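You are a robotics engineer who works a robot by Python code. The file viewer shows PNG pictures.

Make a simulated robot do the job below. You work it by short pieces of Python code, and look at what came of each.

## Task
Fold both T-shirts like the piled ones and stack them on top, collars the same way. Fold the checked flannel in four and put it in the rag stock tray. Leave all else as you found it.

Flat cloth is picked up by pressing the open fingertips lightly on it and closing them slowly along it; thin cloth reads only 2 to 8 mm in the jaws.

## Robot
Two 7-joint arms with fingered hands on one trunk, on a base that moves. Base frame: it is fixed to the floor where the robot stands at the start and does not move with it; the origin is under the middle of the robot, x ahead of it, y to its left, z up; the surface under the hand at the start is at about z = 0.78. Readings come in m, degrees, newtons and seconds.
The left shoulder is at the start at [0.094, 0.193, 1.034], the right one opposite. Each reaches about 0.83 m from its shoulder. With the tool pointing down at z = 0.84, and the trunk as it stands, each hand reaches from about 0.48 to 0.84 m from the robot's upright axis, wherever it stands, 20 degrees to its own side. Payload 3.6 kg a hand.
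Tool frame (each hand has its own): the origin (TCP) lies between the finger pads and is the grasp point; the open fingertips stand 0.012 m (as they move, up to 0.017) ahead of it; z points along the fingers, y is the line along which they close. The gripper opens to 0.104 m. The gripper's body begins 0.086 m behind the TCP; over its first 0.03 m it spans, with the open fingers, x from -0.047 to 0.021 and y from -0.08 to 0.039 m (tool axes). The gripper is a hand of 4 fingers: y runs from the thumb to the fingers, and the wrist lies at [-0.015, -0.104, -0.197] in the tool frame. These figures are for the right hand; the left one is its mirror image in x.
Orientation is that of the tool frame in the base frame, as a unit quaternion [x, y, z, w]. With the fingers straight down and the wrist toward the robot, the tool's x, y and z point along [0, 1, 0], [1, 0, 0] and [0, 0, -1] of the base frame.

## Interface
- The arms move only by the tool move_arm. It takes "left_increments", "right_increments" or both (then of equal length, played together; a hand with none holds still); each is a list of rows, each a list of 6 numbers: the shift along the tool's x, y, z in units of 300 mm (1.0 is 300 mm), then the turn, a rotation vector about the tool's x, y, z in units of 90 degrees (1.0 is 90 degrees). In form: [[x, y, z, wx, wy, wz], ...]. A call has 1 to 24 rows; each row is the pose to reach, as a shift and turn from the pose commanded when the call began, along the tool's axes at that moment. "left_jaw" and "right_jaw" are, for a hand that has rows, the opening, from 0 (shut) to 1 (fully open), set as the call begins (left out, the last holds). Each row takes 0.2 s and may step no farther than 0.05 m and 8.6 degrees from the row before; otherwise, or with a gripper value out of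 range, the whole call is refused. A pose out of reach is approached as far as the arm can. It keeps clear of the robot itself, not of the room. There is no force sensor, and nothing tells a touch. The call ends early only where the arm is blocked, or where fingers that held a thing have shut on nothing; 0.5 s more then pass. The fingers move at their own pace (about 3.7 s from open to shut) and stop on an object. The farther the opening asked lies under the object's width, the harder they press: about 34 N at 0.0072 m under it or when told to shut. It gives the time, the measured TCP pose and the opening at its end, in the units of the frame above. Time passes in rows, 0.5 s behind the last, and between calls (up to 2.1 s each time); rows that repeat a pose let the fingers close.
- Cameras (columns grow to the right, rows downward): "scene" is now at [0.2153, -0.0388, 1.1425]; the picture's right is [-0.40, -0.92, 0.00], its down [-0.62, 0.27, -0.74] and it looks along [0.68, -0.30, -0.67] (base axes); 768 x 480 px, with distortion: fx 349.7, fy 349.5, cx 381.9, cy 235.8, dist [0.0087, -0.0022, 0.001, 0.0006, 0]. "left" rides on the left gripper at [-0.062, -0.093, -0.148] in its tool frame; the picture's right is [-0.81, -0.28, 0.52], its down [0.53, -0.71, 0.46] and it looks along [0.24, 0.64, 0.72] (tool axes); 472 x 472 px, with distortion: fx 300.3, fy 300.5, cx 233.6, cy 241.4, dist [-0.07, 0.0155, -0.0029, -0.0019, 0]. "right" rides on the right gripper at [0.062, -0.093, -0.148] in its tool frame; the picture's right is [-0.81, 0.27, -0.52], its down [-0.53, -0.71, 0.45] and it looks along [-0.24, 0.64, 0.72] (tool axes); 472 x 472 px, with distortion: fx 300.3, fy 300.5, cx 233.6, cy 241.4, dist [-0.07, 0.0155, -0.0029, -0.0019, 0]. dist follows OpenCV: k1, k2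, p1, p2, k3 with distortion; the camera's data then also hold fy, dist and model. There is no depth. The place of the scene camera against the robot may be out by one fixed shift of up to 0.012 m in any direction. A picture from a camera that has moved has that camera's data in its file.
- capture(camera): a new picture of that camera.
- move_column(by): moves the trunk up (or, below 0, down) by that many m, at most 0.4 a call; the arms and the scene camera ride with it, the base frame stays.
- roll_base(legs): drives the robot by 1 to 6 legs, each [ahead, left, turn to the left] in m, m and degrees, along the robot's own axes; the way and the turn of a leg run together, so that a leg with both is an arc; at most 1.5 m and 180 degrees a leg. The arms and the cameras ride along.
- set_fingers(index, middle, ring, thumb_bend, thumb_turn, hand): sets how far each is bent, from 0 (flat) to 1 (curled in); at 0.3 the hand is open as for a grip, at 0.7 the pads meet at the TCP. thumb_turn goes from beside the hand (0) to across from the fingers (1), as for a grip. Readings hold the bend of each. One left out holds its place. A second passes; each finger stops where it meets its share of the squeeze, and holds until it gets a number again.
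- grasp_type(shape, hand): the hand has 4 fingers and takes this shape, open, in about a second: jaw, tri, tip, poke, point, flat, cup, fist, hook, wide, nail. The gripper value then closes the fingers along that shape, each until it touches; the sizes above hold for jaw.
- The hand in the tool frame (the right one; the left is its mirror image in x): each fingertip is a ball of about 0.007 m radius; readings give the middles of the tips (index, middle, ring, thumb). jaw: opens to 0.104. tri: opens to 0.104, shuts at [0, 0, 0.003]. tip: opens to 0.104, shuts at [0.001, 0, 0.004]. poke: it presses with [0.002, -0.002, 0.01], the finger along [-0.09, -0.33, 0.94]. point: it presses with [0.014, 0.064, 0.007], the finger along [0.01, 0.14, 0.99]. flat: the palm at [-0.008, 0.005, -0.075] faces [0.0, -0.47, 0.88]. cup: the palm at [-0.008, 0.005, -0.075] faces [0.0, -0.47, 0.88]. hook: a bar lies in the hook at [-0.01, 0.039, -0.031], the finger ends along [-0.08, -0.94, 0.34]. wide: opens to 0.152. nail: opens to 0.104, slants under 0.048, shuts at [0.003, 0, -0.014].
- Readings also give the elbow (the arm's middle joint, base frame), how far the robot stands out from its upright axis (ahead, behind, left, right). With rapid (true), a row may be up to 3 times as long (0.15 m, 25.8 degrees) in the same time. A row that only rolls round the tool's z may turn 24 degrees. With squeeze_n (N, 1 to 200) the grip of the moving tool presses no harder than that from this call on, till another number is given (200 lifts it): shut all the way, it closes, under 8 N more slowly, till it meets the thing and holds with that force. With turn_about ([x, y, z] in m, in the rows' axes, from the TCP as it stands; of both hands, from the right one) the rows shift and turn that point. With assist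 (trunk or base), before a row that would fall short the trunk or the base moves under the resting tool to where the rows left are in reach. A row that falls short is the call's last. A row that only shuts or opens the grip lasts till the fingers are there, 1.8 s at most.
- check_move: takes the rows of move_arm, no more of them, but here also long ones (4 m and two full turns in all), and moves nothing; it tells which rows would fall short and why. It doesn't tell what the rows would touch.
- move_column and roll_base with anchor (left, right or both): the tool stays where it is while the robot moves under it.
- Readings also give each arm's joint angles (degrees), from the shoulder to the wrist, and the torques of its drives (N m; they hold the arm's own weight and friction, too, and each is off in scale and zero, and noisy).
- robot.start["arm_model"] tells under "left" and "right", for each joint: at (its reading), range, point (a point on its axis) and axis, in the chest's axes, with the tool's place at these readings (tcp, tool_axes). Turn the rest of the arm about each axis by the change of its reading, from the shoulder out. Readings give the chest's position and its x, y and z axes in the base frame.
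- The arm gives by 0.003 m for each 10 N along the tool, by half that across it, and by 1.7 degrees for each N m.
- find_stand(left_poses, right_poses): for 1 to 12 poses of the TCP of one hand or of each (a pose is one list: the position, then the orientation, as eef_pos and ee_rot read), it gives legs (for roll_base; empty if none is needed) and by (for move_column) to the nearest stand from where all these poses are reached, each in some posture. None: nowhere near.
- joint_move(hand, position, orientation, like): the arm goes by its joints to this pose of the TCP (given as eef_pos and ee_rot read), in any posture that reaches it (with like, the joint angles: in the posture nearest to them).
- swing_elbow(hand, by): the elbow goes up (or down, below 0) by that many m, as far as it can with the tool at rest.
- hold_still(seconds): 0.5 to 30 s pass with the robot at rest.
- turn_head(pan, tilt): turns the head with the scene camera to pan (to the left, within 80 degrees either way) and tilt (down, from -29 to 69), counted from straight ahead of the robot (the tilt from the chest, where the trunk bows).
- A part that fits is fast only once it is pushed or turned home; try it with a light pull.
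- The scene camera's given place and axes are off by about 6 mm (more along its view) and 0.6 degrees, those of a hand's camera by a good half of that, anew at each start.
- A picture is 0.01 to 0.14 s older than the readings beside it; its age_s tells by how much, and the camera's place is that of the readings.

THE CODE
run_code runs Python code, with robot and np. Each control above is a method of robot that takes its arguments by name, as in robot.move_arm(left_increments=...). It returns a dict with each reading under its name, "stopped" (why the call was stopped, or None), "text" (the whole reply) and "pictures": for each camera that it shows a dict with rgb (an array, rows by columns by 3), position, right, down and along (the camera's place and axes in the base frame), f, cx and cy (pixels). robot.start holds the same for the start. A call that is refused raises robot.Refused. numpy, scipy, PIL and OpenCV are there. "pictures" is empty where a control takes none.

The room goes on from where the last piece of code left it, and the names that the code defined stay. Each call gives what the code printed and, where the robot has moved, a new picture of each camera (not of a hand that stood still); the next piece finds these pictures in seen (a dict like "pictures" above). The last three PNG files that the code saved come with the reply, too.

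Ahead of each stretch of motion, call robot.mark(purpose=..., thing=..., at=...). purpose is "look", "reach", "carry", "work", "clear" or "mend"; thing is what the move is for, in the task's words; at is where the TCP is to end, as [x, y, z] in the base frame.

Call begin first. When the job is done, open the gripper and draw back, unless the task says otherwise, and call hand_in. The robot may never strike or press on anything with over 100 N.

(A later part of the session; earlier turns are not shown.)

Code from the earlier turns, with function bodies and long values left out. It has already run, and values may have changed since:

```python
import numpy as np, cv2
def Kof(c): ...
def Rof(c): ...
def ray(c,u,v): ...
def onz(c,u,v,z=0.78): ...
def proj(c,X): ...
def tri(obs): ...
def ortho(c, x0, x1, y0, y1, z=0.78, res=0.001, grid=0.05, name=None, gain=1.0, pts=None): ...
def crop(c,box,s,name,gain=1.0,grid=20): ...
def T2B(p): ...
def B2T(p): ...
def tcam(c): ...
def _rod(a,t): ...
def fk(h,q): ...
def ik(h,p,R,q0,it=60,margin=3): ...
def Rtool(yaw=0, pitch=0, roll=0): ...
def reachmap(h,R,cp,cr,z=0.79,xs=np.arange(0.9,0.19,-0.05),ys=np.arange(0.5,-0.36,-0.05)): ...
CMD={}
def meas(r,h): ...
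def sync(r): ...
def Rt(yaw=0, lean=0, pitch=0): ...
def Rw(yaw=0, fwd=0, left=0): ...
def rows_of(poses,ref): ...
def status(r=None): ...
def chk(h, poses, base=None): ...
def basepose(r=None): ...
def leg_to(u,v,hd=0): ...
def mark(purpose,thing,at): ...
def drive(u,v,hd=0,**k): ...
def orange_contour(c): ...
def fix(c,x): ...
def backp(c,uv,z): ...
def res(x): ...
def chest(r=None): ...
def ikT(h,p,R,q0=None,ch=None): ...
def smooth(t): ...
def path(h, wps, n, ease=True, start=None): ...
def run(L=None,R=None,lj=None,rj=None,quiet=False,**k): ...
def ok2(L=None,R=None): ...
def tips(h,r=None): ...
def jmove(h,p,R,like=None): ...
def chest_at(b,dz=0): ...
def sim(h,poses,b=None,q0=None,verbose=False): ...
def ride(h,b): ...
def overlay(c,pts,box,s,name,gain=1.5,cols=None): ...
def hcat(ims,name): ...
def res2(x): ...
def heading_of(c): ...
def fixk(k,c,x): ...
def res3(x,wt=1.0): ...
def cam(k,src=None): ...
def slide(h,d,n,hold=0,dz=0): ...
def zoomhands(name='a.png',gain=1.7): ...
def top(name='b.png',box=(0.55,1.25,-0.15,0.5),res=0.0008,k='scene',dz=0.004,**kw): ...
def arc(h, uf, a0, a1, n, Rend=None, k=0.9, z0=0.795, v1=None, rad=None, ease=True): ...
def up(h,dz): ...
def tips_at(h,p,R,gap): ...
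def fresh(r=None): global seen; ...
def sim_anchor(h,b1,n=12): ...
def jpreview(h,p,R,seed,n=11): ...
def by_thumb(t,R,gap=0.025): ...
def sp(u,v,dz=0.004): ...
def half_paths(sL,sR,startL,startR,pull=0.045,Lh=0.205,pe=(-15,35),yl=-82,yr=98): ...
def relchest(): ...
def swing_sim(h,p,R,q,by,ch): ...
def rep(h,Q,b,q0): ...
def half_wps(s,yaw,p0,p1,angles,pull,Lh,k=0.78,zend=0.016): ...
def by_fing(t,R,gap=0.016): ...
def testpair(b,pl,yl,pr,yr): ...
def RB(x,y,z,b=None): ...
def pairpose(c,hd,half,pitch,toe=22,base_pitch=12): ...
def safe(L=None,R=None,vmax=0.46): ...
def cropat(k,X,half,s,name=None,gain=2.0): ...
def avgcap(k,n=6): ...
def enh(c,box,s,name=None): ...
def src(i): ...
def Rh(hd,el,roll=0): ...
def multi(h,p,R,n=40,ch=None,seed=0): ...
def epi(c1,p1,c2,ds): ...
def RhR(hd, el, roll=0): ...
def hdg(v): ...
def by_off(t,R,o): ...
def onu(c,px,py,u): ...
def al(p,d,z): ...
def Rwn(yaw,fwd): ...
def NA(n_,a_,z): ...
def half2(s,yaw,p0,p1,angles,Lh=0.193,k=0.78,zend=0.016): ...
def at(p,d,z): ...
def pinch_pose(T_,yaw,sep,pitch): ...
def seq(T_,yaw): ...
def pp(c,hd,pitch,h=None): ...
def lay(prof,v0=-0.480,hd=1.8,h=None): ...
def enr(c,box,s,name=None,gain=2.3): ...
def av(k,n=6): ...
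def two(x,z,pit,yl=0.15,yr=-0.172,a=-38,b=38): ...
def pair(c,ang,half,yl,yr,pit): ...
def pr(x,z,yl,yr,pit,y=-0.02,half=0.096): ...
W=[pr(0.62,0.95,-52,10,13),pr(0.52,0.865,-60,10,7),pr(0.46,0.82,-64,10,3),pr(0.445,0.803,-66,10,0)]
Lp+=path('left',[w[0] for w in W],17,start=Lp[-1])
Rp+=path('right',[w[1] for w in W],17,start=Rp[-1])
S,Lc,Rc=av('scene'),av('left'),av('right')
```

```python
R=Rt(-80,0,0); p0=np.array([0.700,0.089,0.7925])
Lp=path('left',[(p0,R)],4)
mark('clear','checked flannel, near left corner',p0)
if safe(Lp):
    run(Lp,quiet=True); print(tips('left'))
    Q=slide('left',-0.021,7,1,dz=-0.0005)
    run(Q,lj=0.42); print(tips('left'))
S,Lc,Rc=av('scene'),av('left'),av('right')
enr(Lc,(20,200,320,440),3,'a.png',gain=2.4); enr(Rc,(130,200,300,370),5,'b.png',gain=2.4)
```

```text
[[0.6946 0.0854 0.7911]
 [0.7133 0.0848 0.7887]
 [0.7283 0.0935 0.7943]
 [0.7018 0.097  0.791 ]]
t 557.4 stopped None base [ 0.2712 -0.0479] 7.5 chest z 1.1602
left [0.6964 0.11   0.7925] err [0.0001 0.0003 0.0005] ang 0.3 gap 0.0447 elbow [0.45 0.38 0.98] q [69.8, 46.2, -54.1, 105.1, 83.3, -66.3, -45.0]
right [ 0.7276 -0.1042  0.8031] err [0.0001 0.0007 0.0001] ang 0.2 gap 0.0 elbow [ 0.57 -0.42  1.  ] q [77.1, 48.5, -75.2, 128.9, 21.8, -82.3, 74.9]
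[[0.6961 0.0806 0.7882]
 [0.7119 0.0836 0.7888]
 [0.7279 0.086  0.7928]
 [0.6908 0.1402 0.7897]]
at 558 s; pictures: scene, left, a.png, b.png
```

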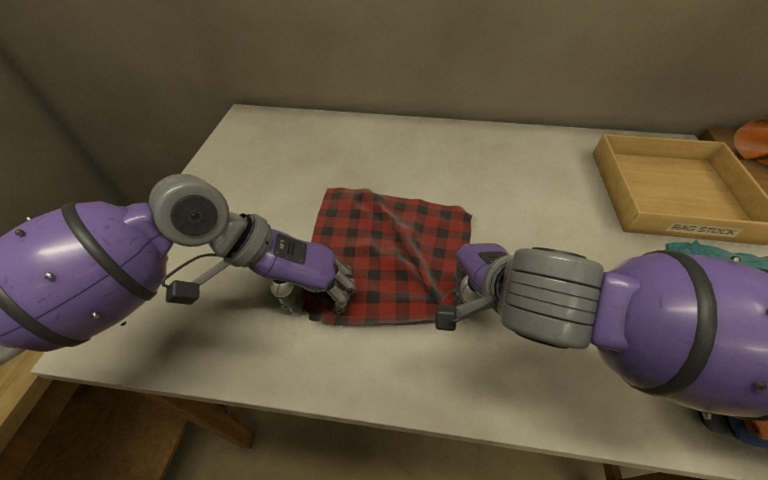

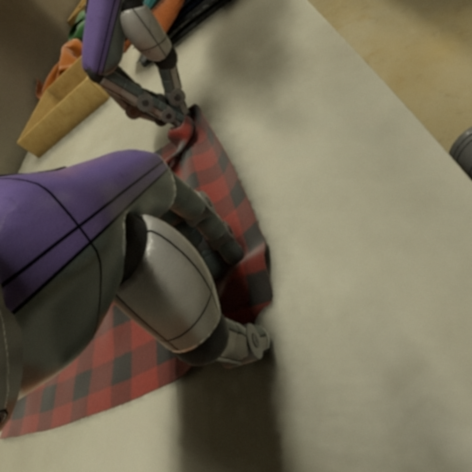

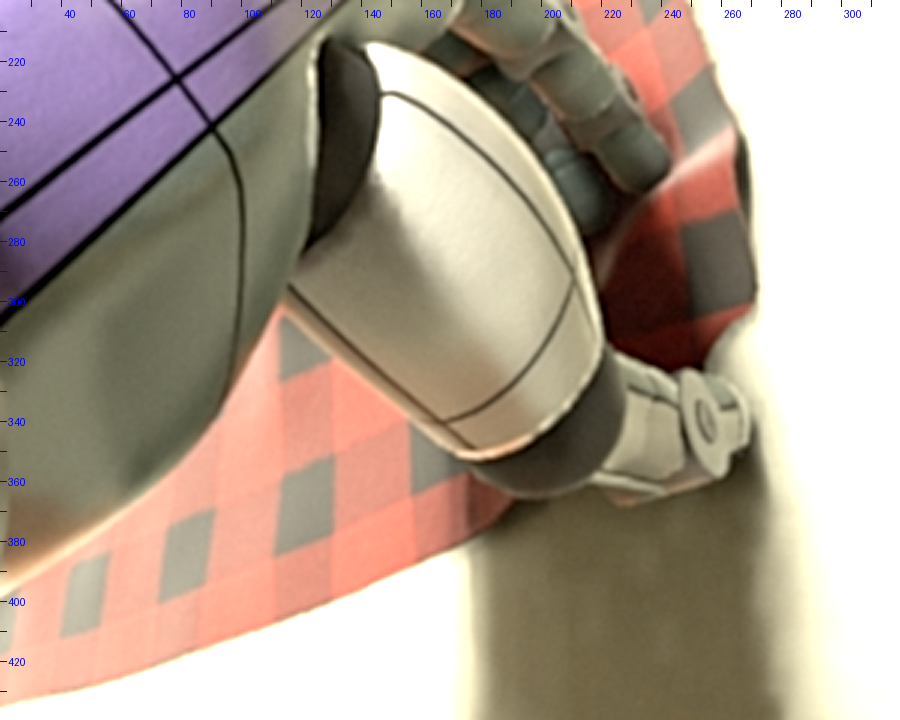

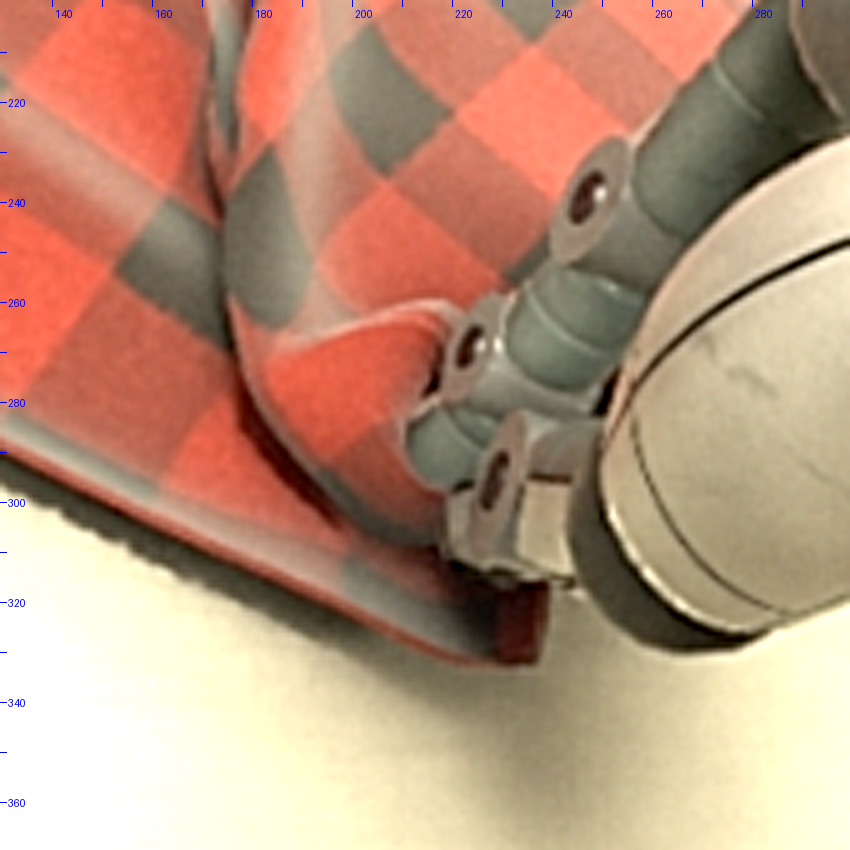

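```python
Lp=path('left',[(np.array([0.70,0.12,0.835]),Rt(-75,0,0)),(np.array([0.76,0.19,0.91]),Rt(-55,0,5))],10)
Rp=path('right',[(np.array([0.708,-0.112,0.808]),Rt(-40,0,0))],10)
rep('left',Lp,None,None); rep('right',Rp,None,None)
mark('clear','checked flannel, near right corner',Rp[-1][0])
if safe(Lp,Rp):
    run(Lp,Rp,quiet=True)
    fresh(); i1=enr(cam('right'),(130,200,300,370),5,gain=2.4)
    p,R=CMD['right']
    Rp=[(p+np.array([-0.001,-0.002,0.0008])*(i+1),R) for i in range(7)]
    run(None,Rp,rj=0.40)
    fresh(); hcat([i1,enr(cam('right'),(130,200,300,370),5,gain=2.4)],'a.png')
```

```text
l err 0.000 elbow maxv [0.44 0.41 1.03] minz [0.45 0.38 0.99] q4 104..111 q6 -68..-66 q2 46..54 end [ 77.  55. -43. 104.  88. -67. -27.]
r err 0.000 elbow maxv [ 0.65 -0.34  1.05] minz [ 0.58 -0.37  0.97] q4 123..129 q6 -112..-84 q2 33..47 end [  99.   33.  -98.  123.   41. -112.  137.]
t 562.0 stopped None base [ 0.2712 -0.0479] 7.5 chest z 1.1613
left [0.7594 0.191  0.9098] err [-0.0006  0.001  -0.0002] ang 0.2 gap 0.0447 elbow [0.44 0.41 1.04] q [77.4, 55.2, -44.0, 104.1, 88.5, -66.1, -27.2]
right [ 0.7009 -0.1253  0.8137] err [-0.0001  0.0007  0.0001] ang 0.1 gap 0.0415 elbow [ 0.65 -0.35  1.07] q [102.7, 35.0, -102.5, 126.6, 42.6, -110.4, 140.2]
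at 562 s; pictures: scene, right, left, a.png
```

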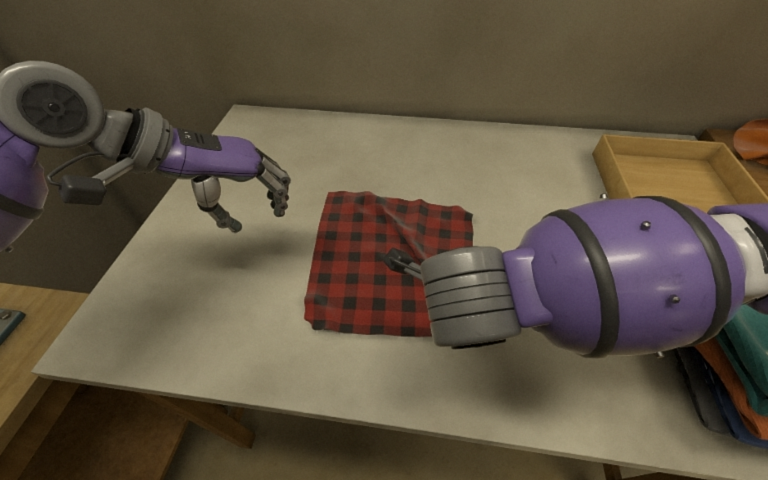

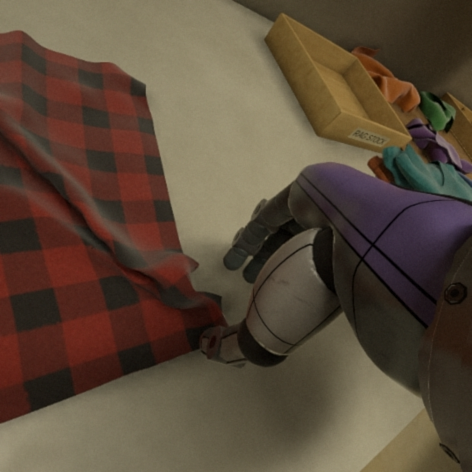

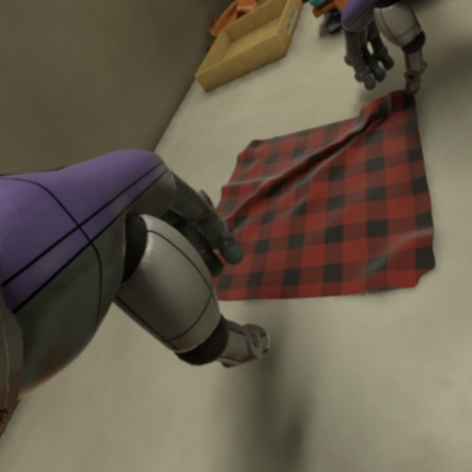

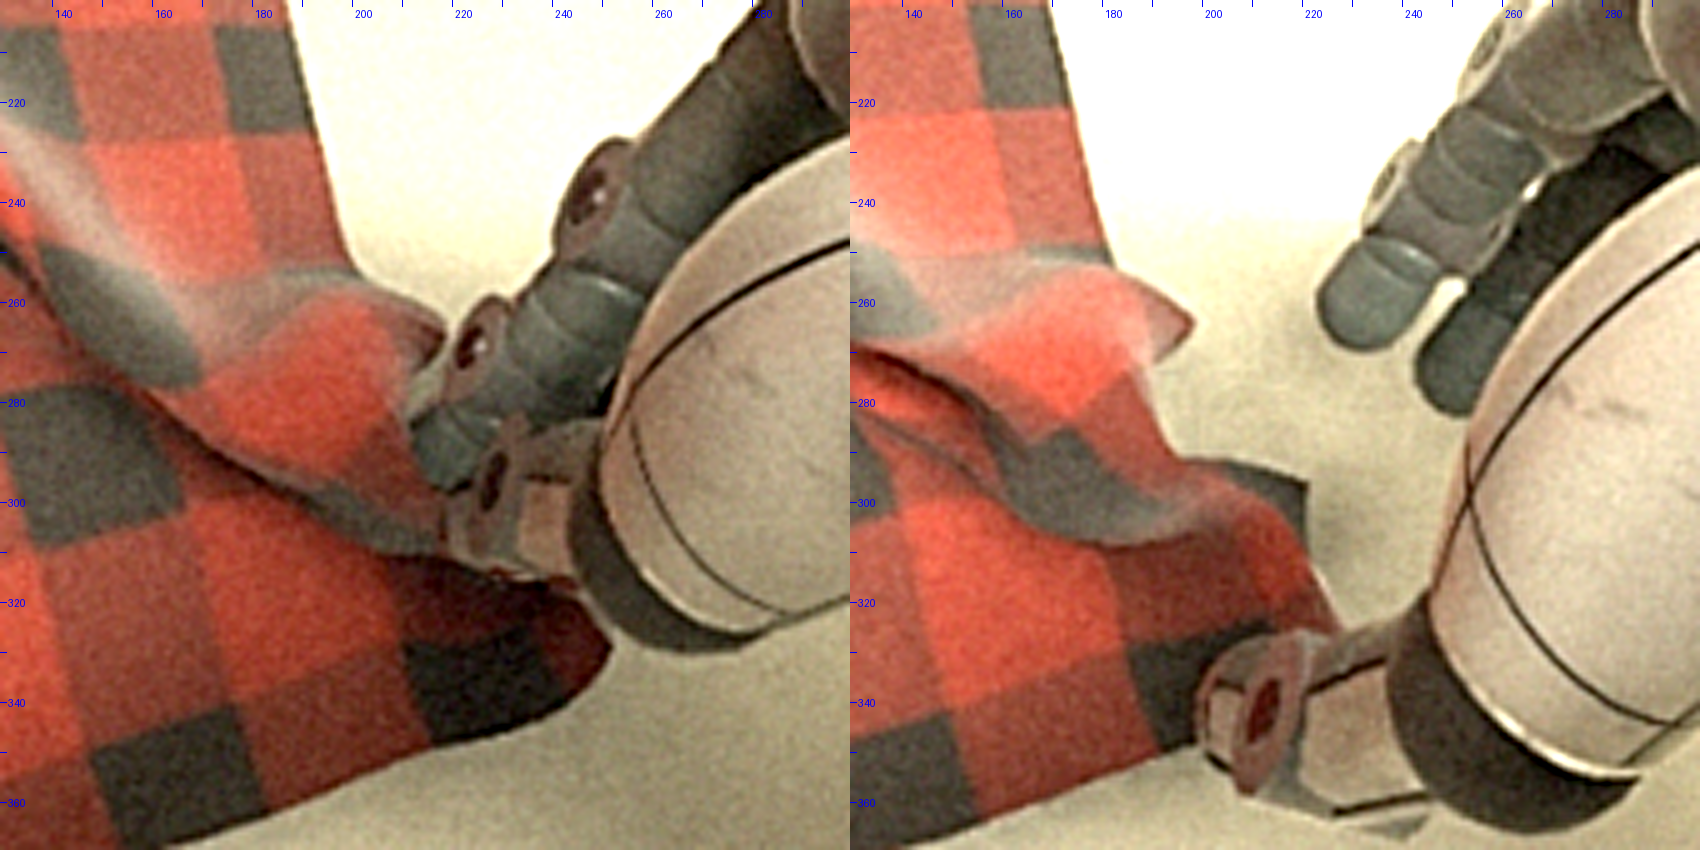

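```python
Rp=path('right',[(np.array([0.70,-0.135,0.85]),Rt(-25,0,0)),(np.array([0.69,-0.20,0.89]),Rt(35,0,5))],12)
rep('right',Rp,None,None)
mark('clear','checked flannel, near right corner',Rp[-1][0])
if safe(None,Rp): run(None,Rp)
S,Lc,Rc=av('scene'),av('left'),av('right')
hcat([ortho(c,0.62,1.0,-0.18,0.20,z=0.784,res=0.0006,gain=1.9,grid=0.05) for c in (S,Lc,Rc)],'b.png')
uv=proj(Rc,[0.69,-0.10,0.785])[0].astype(int); enr(Rc,(uv[0]-80,uv[1]-70,uv[0]+80,uv[1]+70),6,'a.png',gain=2.3)
uv=proj(Lc,[0.69,0.12,0.785])[0].astype(int); enr(Lc,(uv[0]-80,uv[1]-70,min(472,uv[0]+80),uv[1]+60),6,'c.png',gain=2.3)
```

```text
r err 0.022 elbow maxv [ 0.65 -0.36  1.08] minz [ 0.65 -0.36  1.08] q4 128..141 q6 -109..-45 q2 36..84 end [ 97.  85. -86. 141.  48. -46.  42.]
right ik err [0.    0.    0.    0.    0.003 0.013 0.02  0.022 0.02  0.016 0.012 0.008]
right hand would fall short: row 7, 8, 9, 10, 11, 12 (row 7: joint 4 at its end (1 is at the shoulder); short by 0.012 m and 8.0 degrees; another posture of the arm reaches the last pose; with assist the robot looks for a place from which the rows are in reach)
right fingertips at the last pose, as now bent (base frame): [[0.665, -0.305, 0.888], [0.672, -0.32, 0.888], [0.679, -0.336, 0.892], [0.616, -0.334, 0.884]]
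at 562 s; pictures: scene, b.png, a.png, c.png
```

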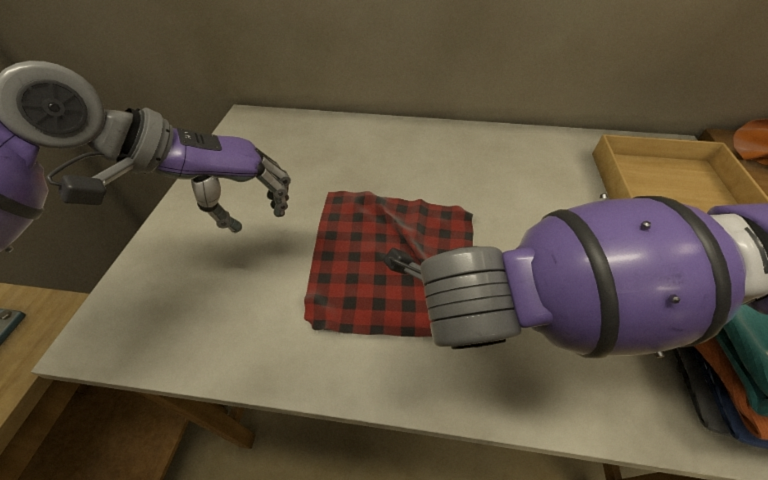

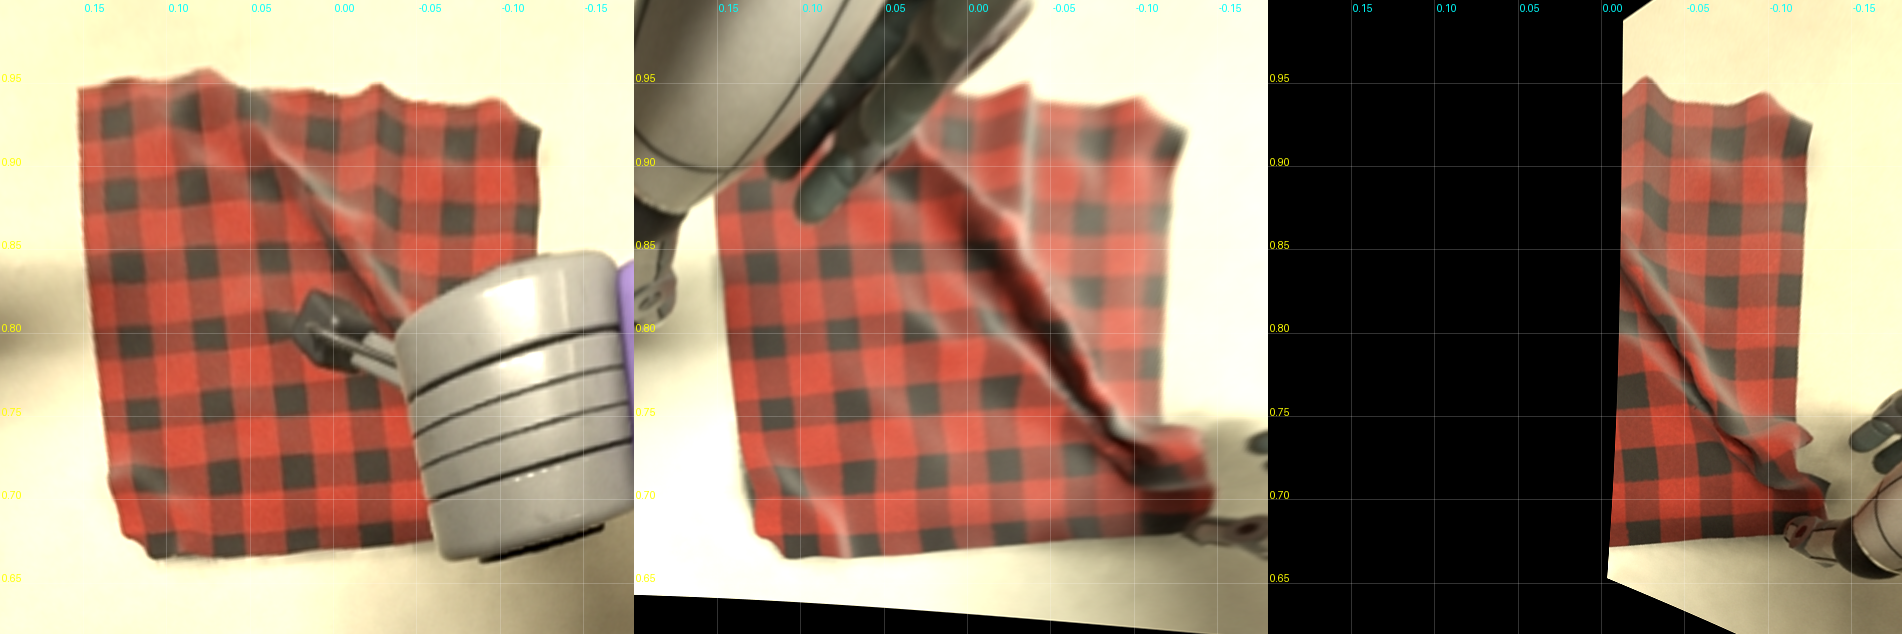

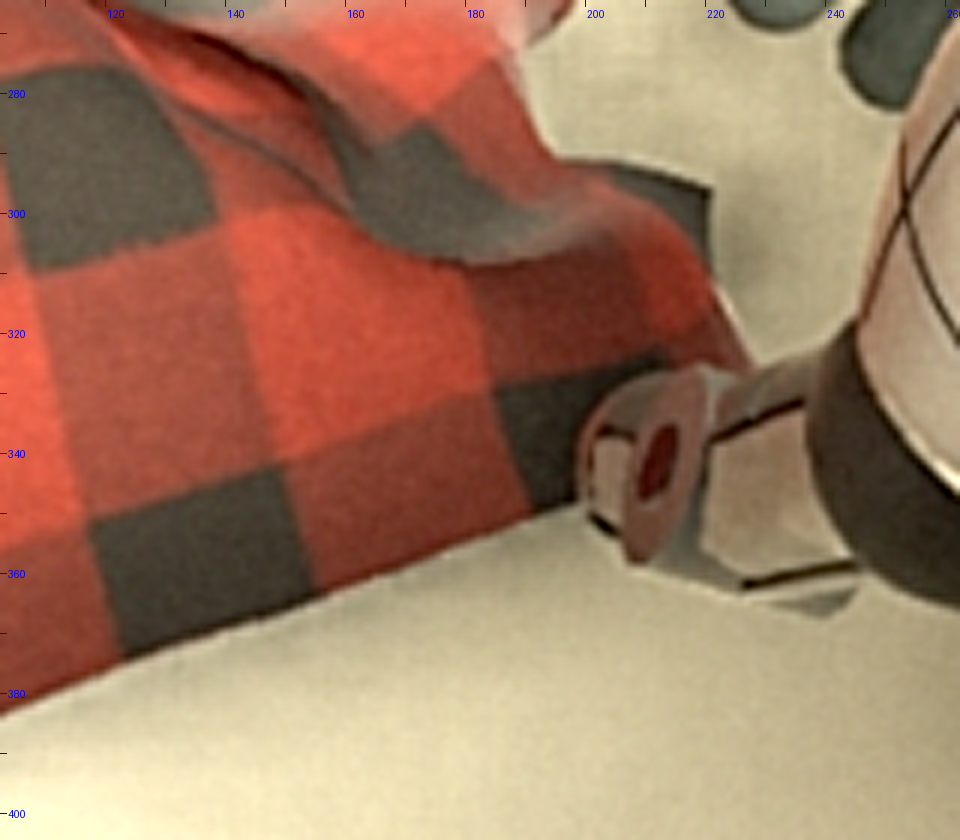

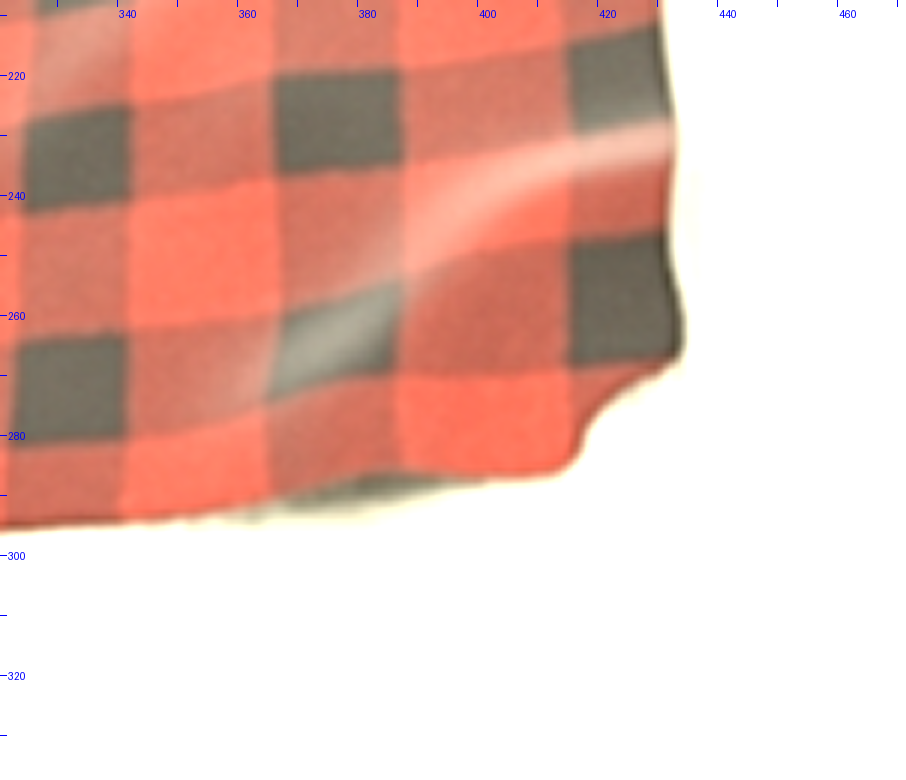

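```python
print(tips('right'),tri([(Rc,221,296),(Lc,*proj(Lc,[0.71,-0.13,0.783])[0])]),onz(Rc,221,296,0.783))
b=(0.21,-0.05,5)
mark('reach','checked flannel, smooth it',[0.705,-0.12,0.83])
drive(*b)
pin=(np.array([0.765,0.045,0.7915]),Rt(-55,0,0))
Lp=path('left',[(pin[0]+[0,0.01,0.05],pin[1]),pin],15)
R=Rt(75,0,22); gR=by_thumb([0.705,-0.15,0.825],R,0.041)
Rp=path('right',[(CMD['right'][0]+[0.02,-0.015,0.035],Rt(-5,0,5)),gR],15)
rep('left',Lp,None,None); rep('right',Rp,None,None)
if safe(Lp,Rp): run(Lp,Rp); print(tips('left'))
S,Lc,Rc=av('scene'),av('left'),av('right')
hcat([ortho(c,0.64,0.80,-0.19,-0.03,z=0.784,res=0.0003,gain=2.1,grid=0.02) for c in (S,Lc,Rc)],'b.png')
uv=proj(Rc,[0.69,-0.11,0.785])[0].astype(int); enr(Rc,(uv[0]-80,uv[1]-70,uv[0]+80,uv[1]+70),6,'a.png',gain=2.3)
```

```text
[[ 0.7268 -0.1388  0.8091]
 [ 0.7157 -0.1521  0.8093]
 [ 0.7041 -0.1651  0.8138]
 [ 0.6789 -0.1066  0.811 ]] (array([ 0.7126, -0.1448,  0.7727]), [0.0003, 0.0003]) [ 0.7105 -0.1378  0.783 ]
t 563.3 stopped None base [ 0.2122 -0.0538] 5.0 chest z 1.1613
left [0.7086 0.1672 0.9103] err [0. 0. 0.] ang 0.0 gap 0.0447 elbow [0.4  0.4  1.04] q [77.5, 55.1, -44.0, 104.1, 88.6, -66.1, -27.2]
right [ 0.6368 -0.1462  0.8141] err [0. 0. 0.] ang 0.0 gap 0.0415 elbow [ 0.57 -0.37  1.07] q [102.7, 35.0, -102.5, 126.6, 42.6, -110.5, 140.2]
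l err 0.000 elbow maxv [0.41 0.4  1.03] minz [0.48 0.3  0.98] q4 85..103 q6 -67..-59 q2 30..53 end [ 79.  30. -58.  86.  66. -60. -19.]
r err 0.000 elbow maxv [ 0.57 -0.38  1.07] minz [ 0.57 -0.38  1.07] q4 102..138 q6 -108..19 q2 36..66 end [ 130.   53. -138.  103.   18.   20.   57.]
Traceback (most recent call last):
  File "code248", line 10, in <module>
    if safe(Lp,Rp): run(Lp,Rp); print(tips('left'))
                    ~~~^^^^^^^
  File "code12", line 25, in run
    r=robot.move_arm(**a); ST['r']=r
Refused: row 5 steps farther than a row can; nothing moved
at 563 s; pictures: scene, right, left
```

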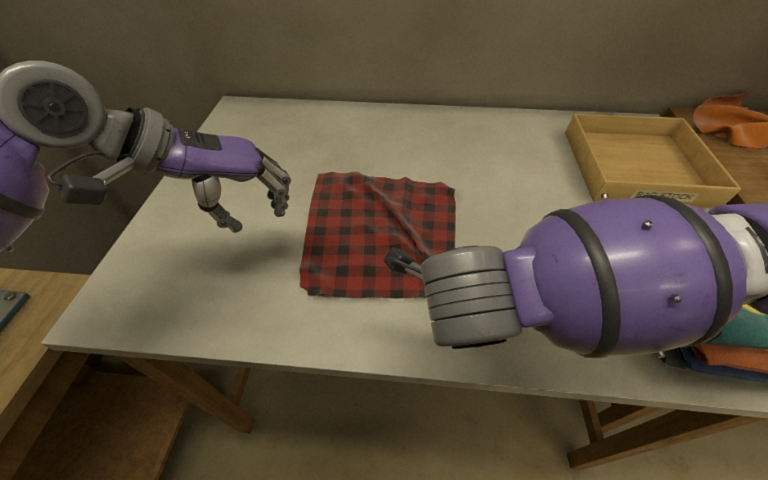

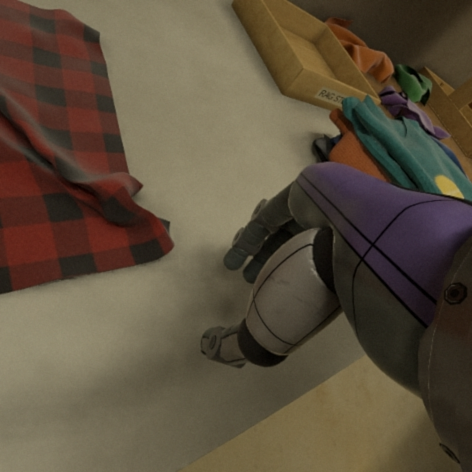

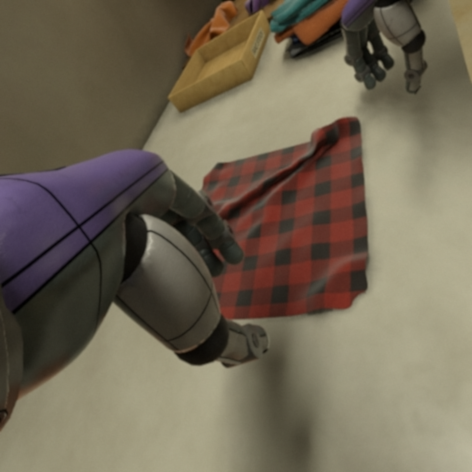

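```python
S,Lc,Rc2=av('scene'),av('left'),av('right')
print(tri([(Rc,221,296),(Rc2,170,221)]))
R=Rt(70,0,22); gR=by_thumb([0.705,-0.15,0.825],R,0.041)
for via in ([(np.array([0.70,-0.16,0.85]),Rt(-25,0,0)),(np.array([0.73,-0.15,0.86]),Rt(30,0,0))],[(np.array([0.70,-0.16,0.85]),Rt(-10,0,-5)),(np.array([0.72,-0.14,0.85]),Rt(55,0,0))]):
    Rp=path('right',via+[gR],24); rep('right',Rp,None,None)
jpreview('right',gR[0]+[0,0,0.03],gR[1],[90,45,-62,115,85,-55,-20])
enr(Rc2,(40,130,200,290),6,'a.png',gain=2.3)
```

```text
(array([ 0.7107, -0.1384,  0.7825]), [0.0002, 0.0002])
r err 0.000 elbow maxv [ 0.57 -0.38  1.08] minz [ 0.57 -0.38  1.08] q4 105..126 q6 -108..16 q2 36..60 end [ 134.   51. -144.  106.   42.   16.   37.]
r err 0.000 elbow maxv [ 0.57 -0.37  1.07] minz [ 0.57 -0.37  1.07] q4 105..126 q6 -108..-17 q2 36..62 end [ 97.  63. -94. 106. 124. -20. -59.]
target q [ 72.  61. -56. 109. 101. -36. -41.] err 0.0 elbow [ 0.45 -0.48  1.03]
[ 0.636 -0.146  0.814] [ 0. -0. -1.] [ 0.57 -0.37  1.07]
[ 0.613 -0.137  0.797] [-0.24 -0.01 -0.97] [ 0.56 -0.38  1.06]
[ 0.593 -0.128  0.789] [-0.42 -0.02 -0.91] [ 0.55 -0.39  1.05]
[ 0.58  -0.118  0.788] [-0.53 -0.02 -0.85] [ 0.54 -0.41  1.04]
[ 0.574 -0.11   0.792] [-0.59 -0.03 -0.81] [ 0.53 -0.42  1.04]
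[ 0.577 -0.103  0.799] [-0.59 -0.01 -0.81] [ 0.52 -0.43  1.03]
[ 0.589 -0.098  0.809] [-0.54  0.03 -0.84] [ 0.51 -0.44  1.03]
[ 0.609 -0.096  0.82 ] [-0.44  0.11 -0.89] [ 0.49 -0.45  1.03]
[ 0.637 -0.099  0.833] [-0.3   0.2  -0.93] [ 0.48 -0.46  1.03]
[ 0.673 -0.109  0.849] [-0.1   0.29 -0.95] [ 0.47 -0.47  1.03]
[ 0.713 -0.127  0.868] [ 0.13  0.35 -0.93] [ 0.45 -0.48  1.03]
at 563 s; pictures: a.png
```

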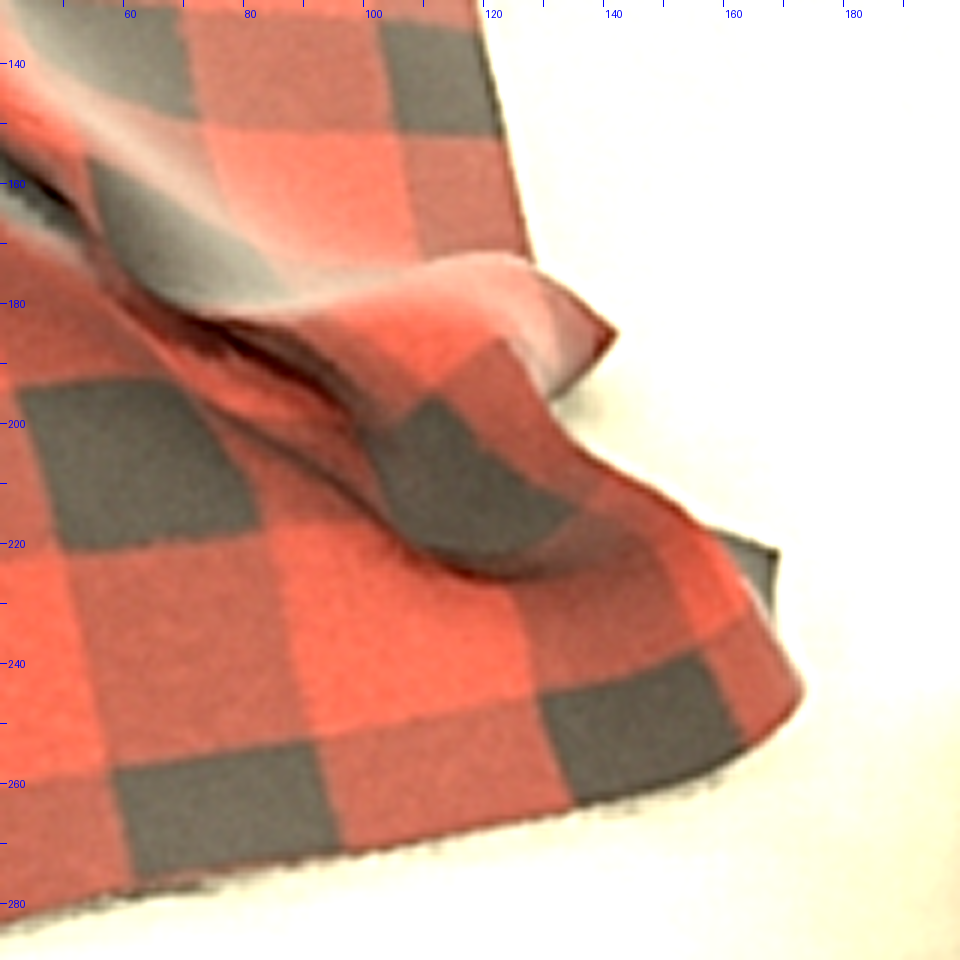

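```python
def by_index(h,t,R,gap): return (np.asarray(t,float)-(tips_at(h,[0,0,0],R,gap)[0]),R)
R=Rt(0,0,-14); gR=by_index('right',[0.7075,-0.1355,0.7868],R,0.041)
print(tips_at('right',*gR,0.041).round(4))
Rp=path('right',[(gR[0]+[-0.012,-0.012,0.04],Rt(-10,0,-10)),(gR[0]+[0,-0.004,0.02],R),gR],15)
pin=(np.array([0.765,0.055,0.7912]),Rt(-55,0,0))
Lp=path('left',[(pin[0]+[0,0.01,0.05],pin[1]),pin],15)
rep('left',Lp,None,None); rep('right',Rp,None,None)
mark('reach','checked flannel, smooth it',gR[0])
if safe(Lp,Rp): run(Lp,Rp); print(tips('left'),tips('right'))
fresh(); enr(cam('right'),(130,180,300,350),6,'a.png',gain=2.3)
```

```text
[[ 0.7075 -0.1355  0.7868]
 [ 0.7075 -0.1525  0.7868]
 [ 0.7085 -0.1685  0.7907]
 [ 0.6544 -0.1415  0.8011]]
l err 0.000 elbow maxv [0.41 0.4  1.03] minz [0.47 0.31 0.98] q4 85..103 q6 -67..-59 q2 31..53 end [ 79.  31. -57.  86.  67. -59. -20.]
r err 0.000 elbow maxv [ 0.57 -0.37  1.07] minz [ 0.57 -0.37  1.07] q4 117..129 q6 -109..-71 q2 35..48 end [ 109.   46. -104.  117.   49.  -71.   87.]
t 566.7 stopped None base [ 0.2119 -0.0539] 5.0 chest z 1.1615
left [0.7656 0.055  0.7921] err [0.0006 0.     0.0009] ang 0.4 gap 0.0447 elbow [0.47 0.3  0.98] q [78.1, 30.9, -56.1, 85.5, 67.5, -60.2, -21.0]
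right [ 0.6831 -0.1417  0.7986] err [ 0.0013 -0.0002  0.0013] ang 0.4 gap 0.0412 elbow [ 0.55 -0.42  1.1 ] q [108.9, 46.3, -104.3, 117.1, 48.7, -71.1, 86.5]
[[0.7775 0.0282 0.7879]
 [0.7909 0.0375 0.7888]
 [0.8042 0.0464 0.7922]
 [0.7479 0.0802 0.7893]] [[ 0.7082 -0.1355  0.7892]
 [ 0.7098 -0.1526  0.7875]
 [ 0.7105 -0.17    0.7919]
 [ 0.6544 -0.1416  0.8029]]
at 567 s; pictures: scene, right, left, a.png
```

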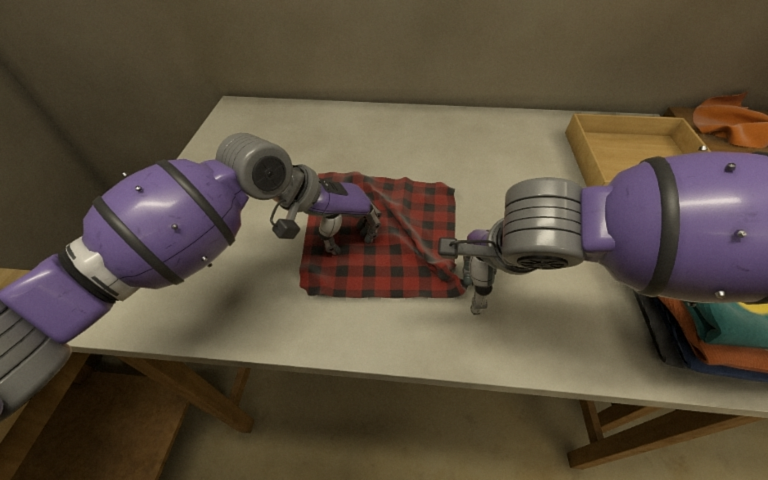

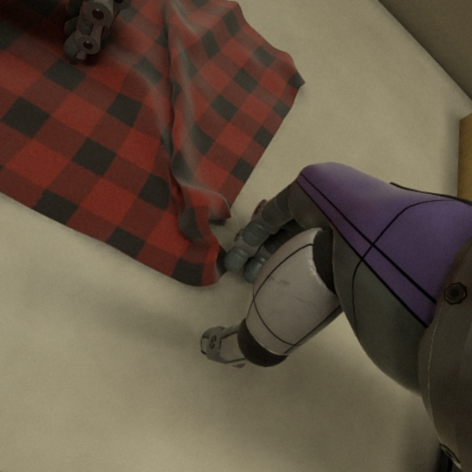

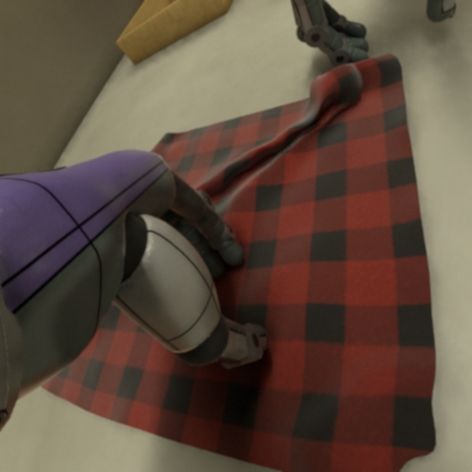

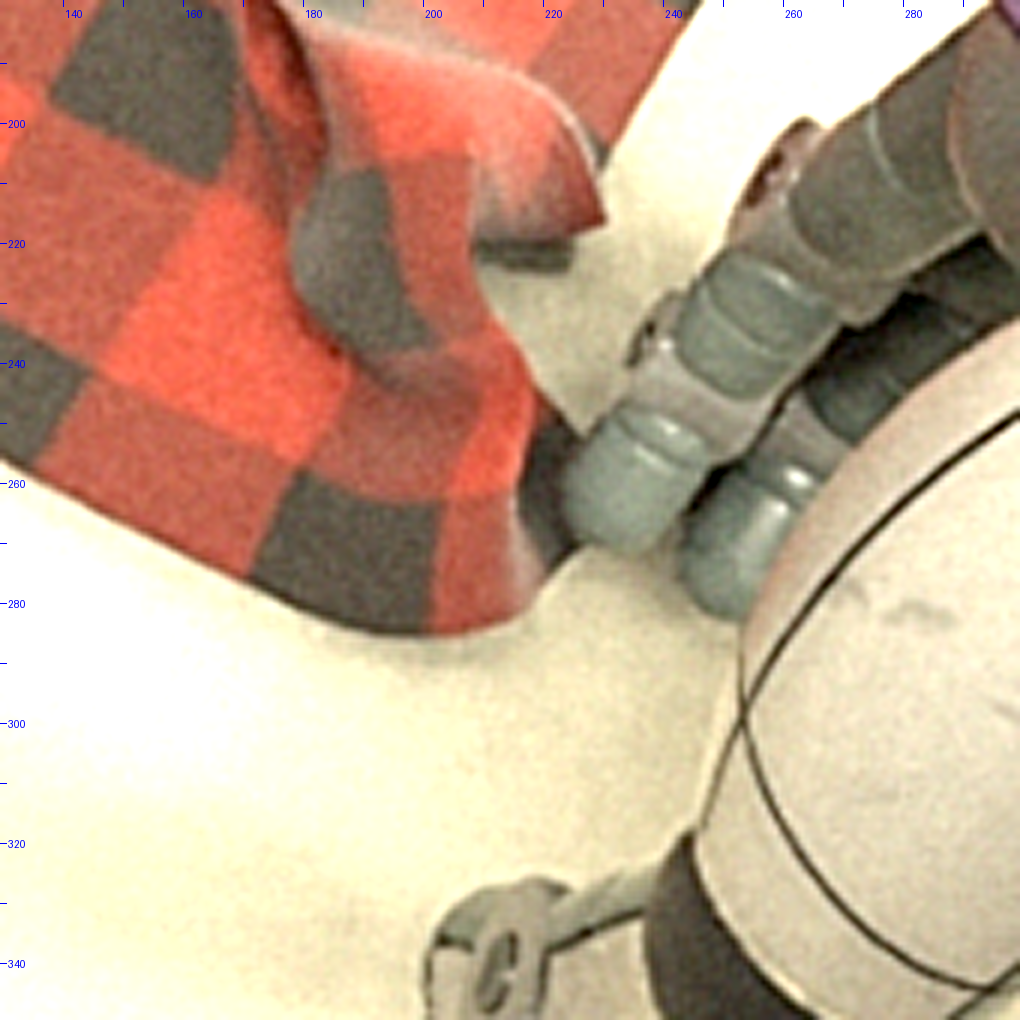

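```python
p,R=CMD['right']
Rp=path('right',[(p+[-0.012,-0.012,0],R),(p+[-0.032,-0.018,0],R)],7)
mark('work','checked flannel, smooth it',Rp[-1][0])
if safe(None,Rp): run(None,Rp); print(tips('right'))
fresh(); enr(cam('right'),(100,120,300,320),5,'a.png',gain=2.3)
```

```text
t 568.6 stopped None base [ 0.212  -0.0539] 5.0 chest z 1.1614
left [0.7658 0.0548 0.7926] err [ 0.0008 -0.0002  0.0014] ang 0.2 gap 0.0435 elbow [0.47 0.3  0.98] q [78.1, 31.0, -56.1, 85.7, 67.1, -60.1, -20.8]
right [ 0.651  -0.159   0.7992] err [0.0012 0.0005 0.0019] ang 0.7 gap 0.0412 elbow [ 0.53 -0.44  1.1 ] q [107.5, 51.5, -104.8, 124.9, 45.1, -72.8, 89.0]
[[ 0.6776 -0.1533  0.7886]
 [ 0.6778 -0.1699  0.7881]
 [ 0.6784 -0.1873  0.7926]
 [ 0.6223 -0.159   0.8034]]
at 569 s; pictures: scene, right, a.png
```

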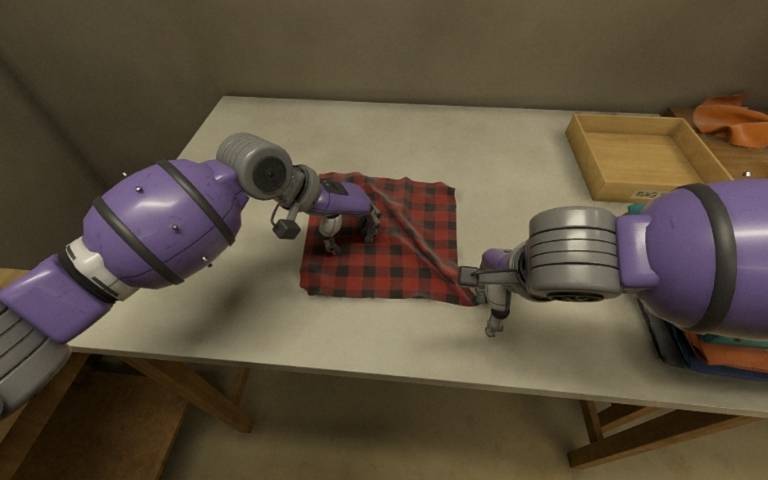

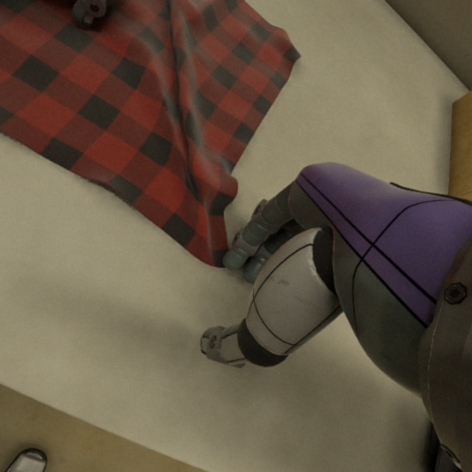

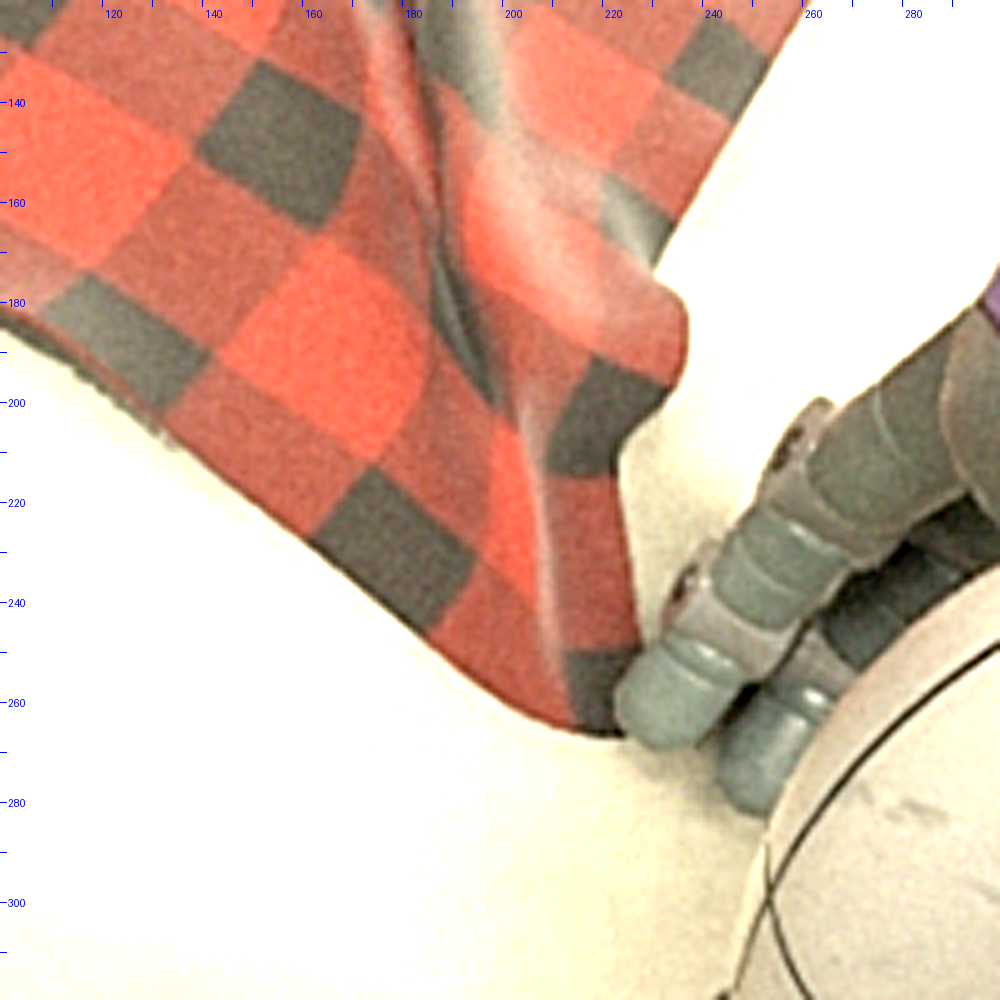

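```python
p,R=CMD['right']
t=np.array([0.80,-0.098,0.7912]); R2=Rt(8,0,0)
Rp=path('right',[(p+[0.01,0.003,0.035],Rt(2,0,-10)),(t+[-0.01,-0.002,0.04],R2),(t,R2)],14)
Rp+=path('right',[(t+[0.013,-0.030,0],R2)],7,start=Rp[-1])
rep('right',Rp,None,None)
mark('work','checked flannel, smooth it',Rp[-1][0])
if safe(None,Rp): run(None,Rp); print(tips('right'))
S,Lc,Rc=av('scene'),av('left'),av('right')
hcat([ortho(c,0.62,1.0,-0.20,0.18,z=0.784,res=0.0006,gain=1.9,grid=0.05) for c in (S,Lc,Rc)],'b.png')
```

```text
r err 0.000 elbow maxv [ 0.58 -0.37  1.09] minz [ 0.58 -0.37  1.09] q4 94..128 q6 -75..-54 q2 35..52 end [ 107.   39. -103.   95.   40.  -54.   75.]
t 573.1 stopped None base [ 0.2119 -0.0538] 5.0 chest z 1.1604
left [0.7661 0.0547 0.7923] err [ 0.0011 -0.0003  0.0011] ang 0.2 gap 0.0441 elbow [0.47 0.31 0.98] q [78.2, 31.0, -56.1, 85.8, 67.0, -60.2, -20.6]
right [ 0.8129 -0.1269  0.7926] err [-0.0001  0.0011  0.0014] ang 0.2 gap 0.0418 elbow [ 0.57 -0.39  1.09] q [107.5, 38.9, -102.9, 95.3, 40.2, -54.8, 74.7]
[[ 0.8385 -0.1174  0.7882]
 [ 0.8428 -0.1338  0.7882]
 [ 0.8447 -0.1511  0.7927]
 [ 0.7843 -0.1307  0.7899]]
at 573 s; pictures: scene, right, b.png
```

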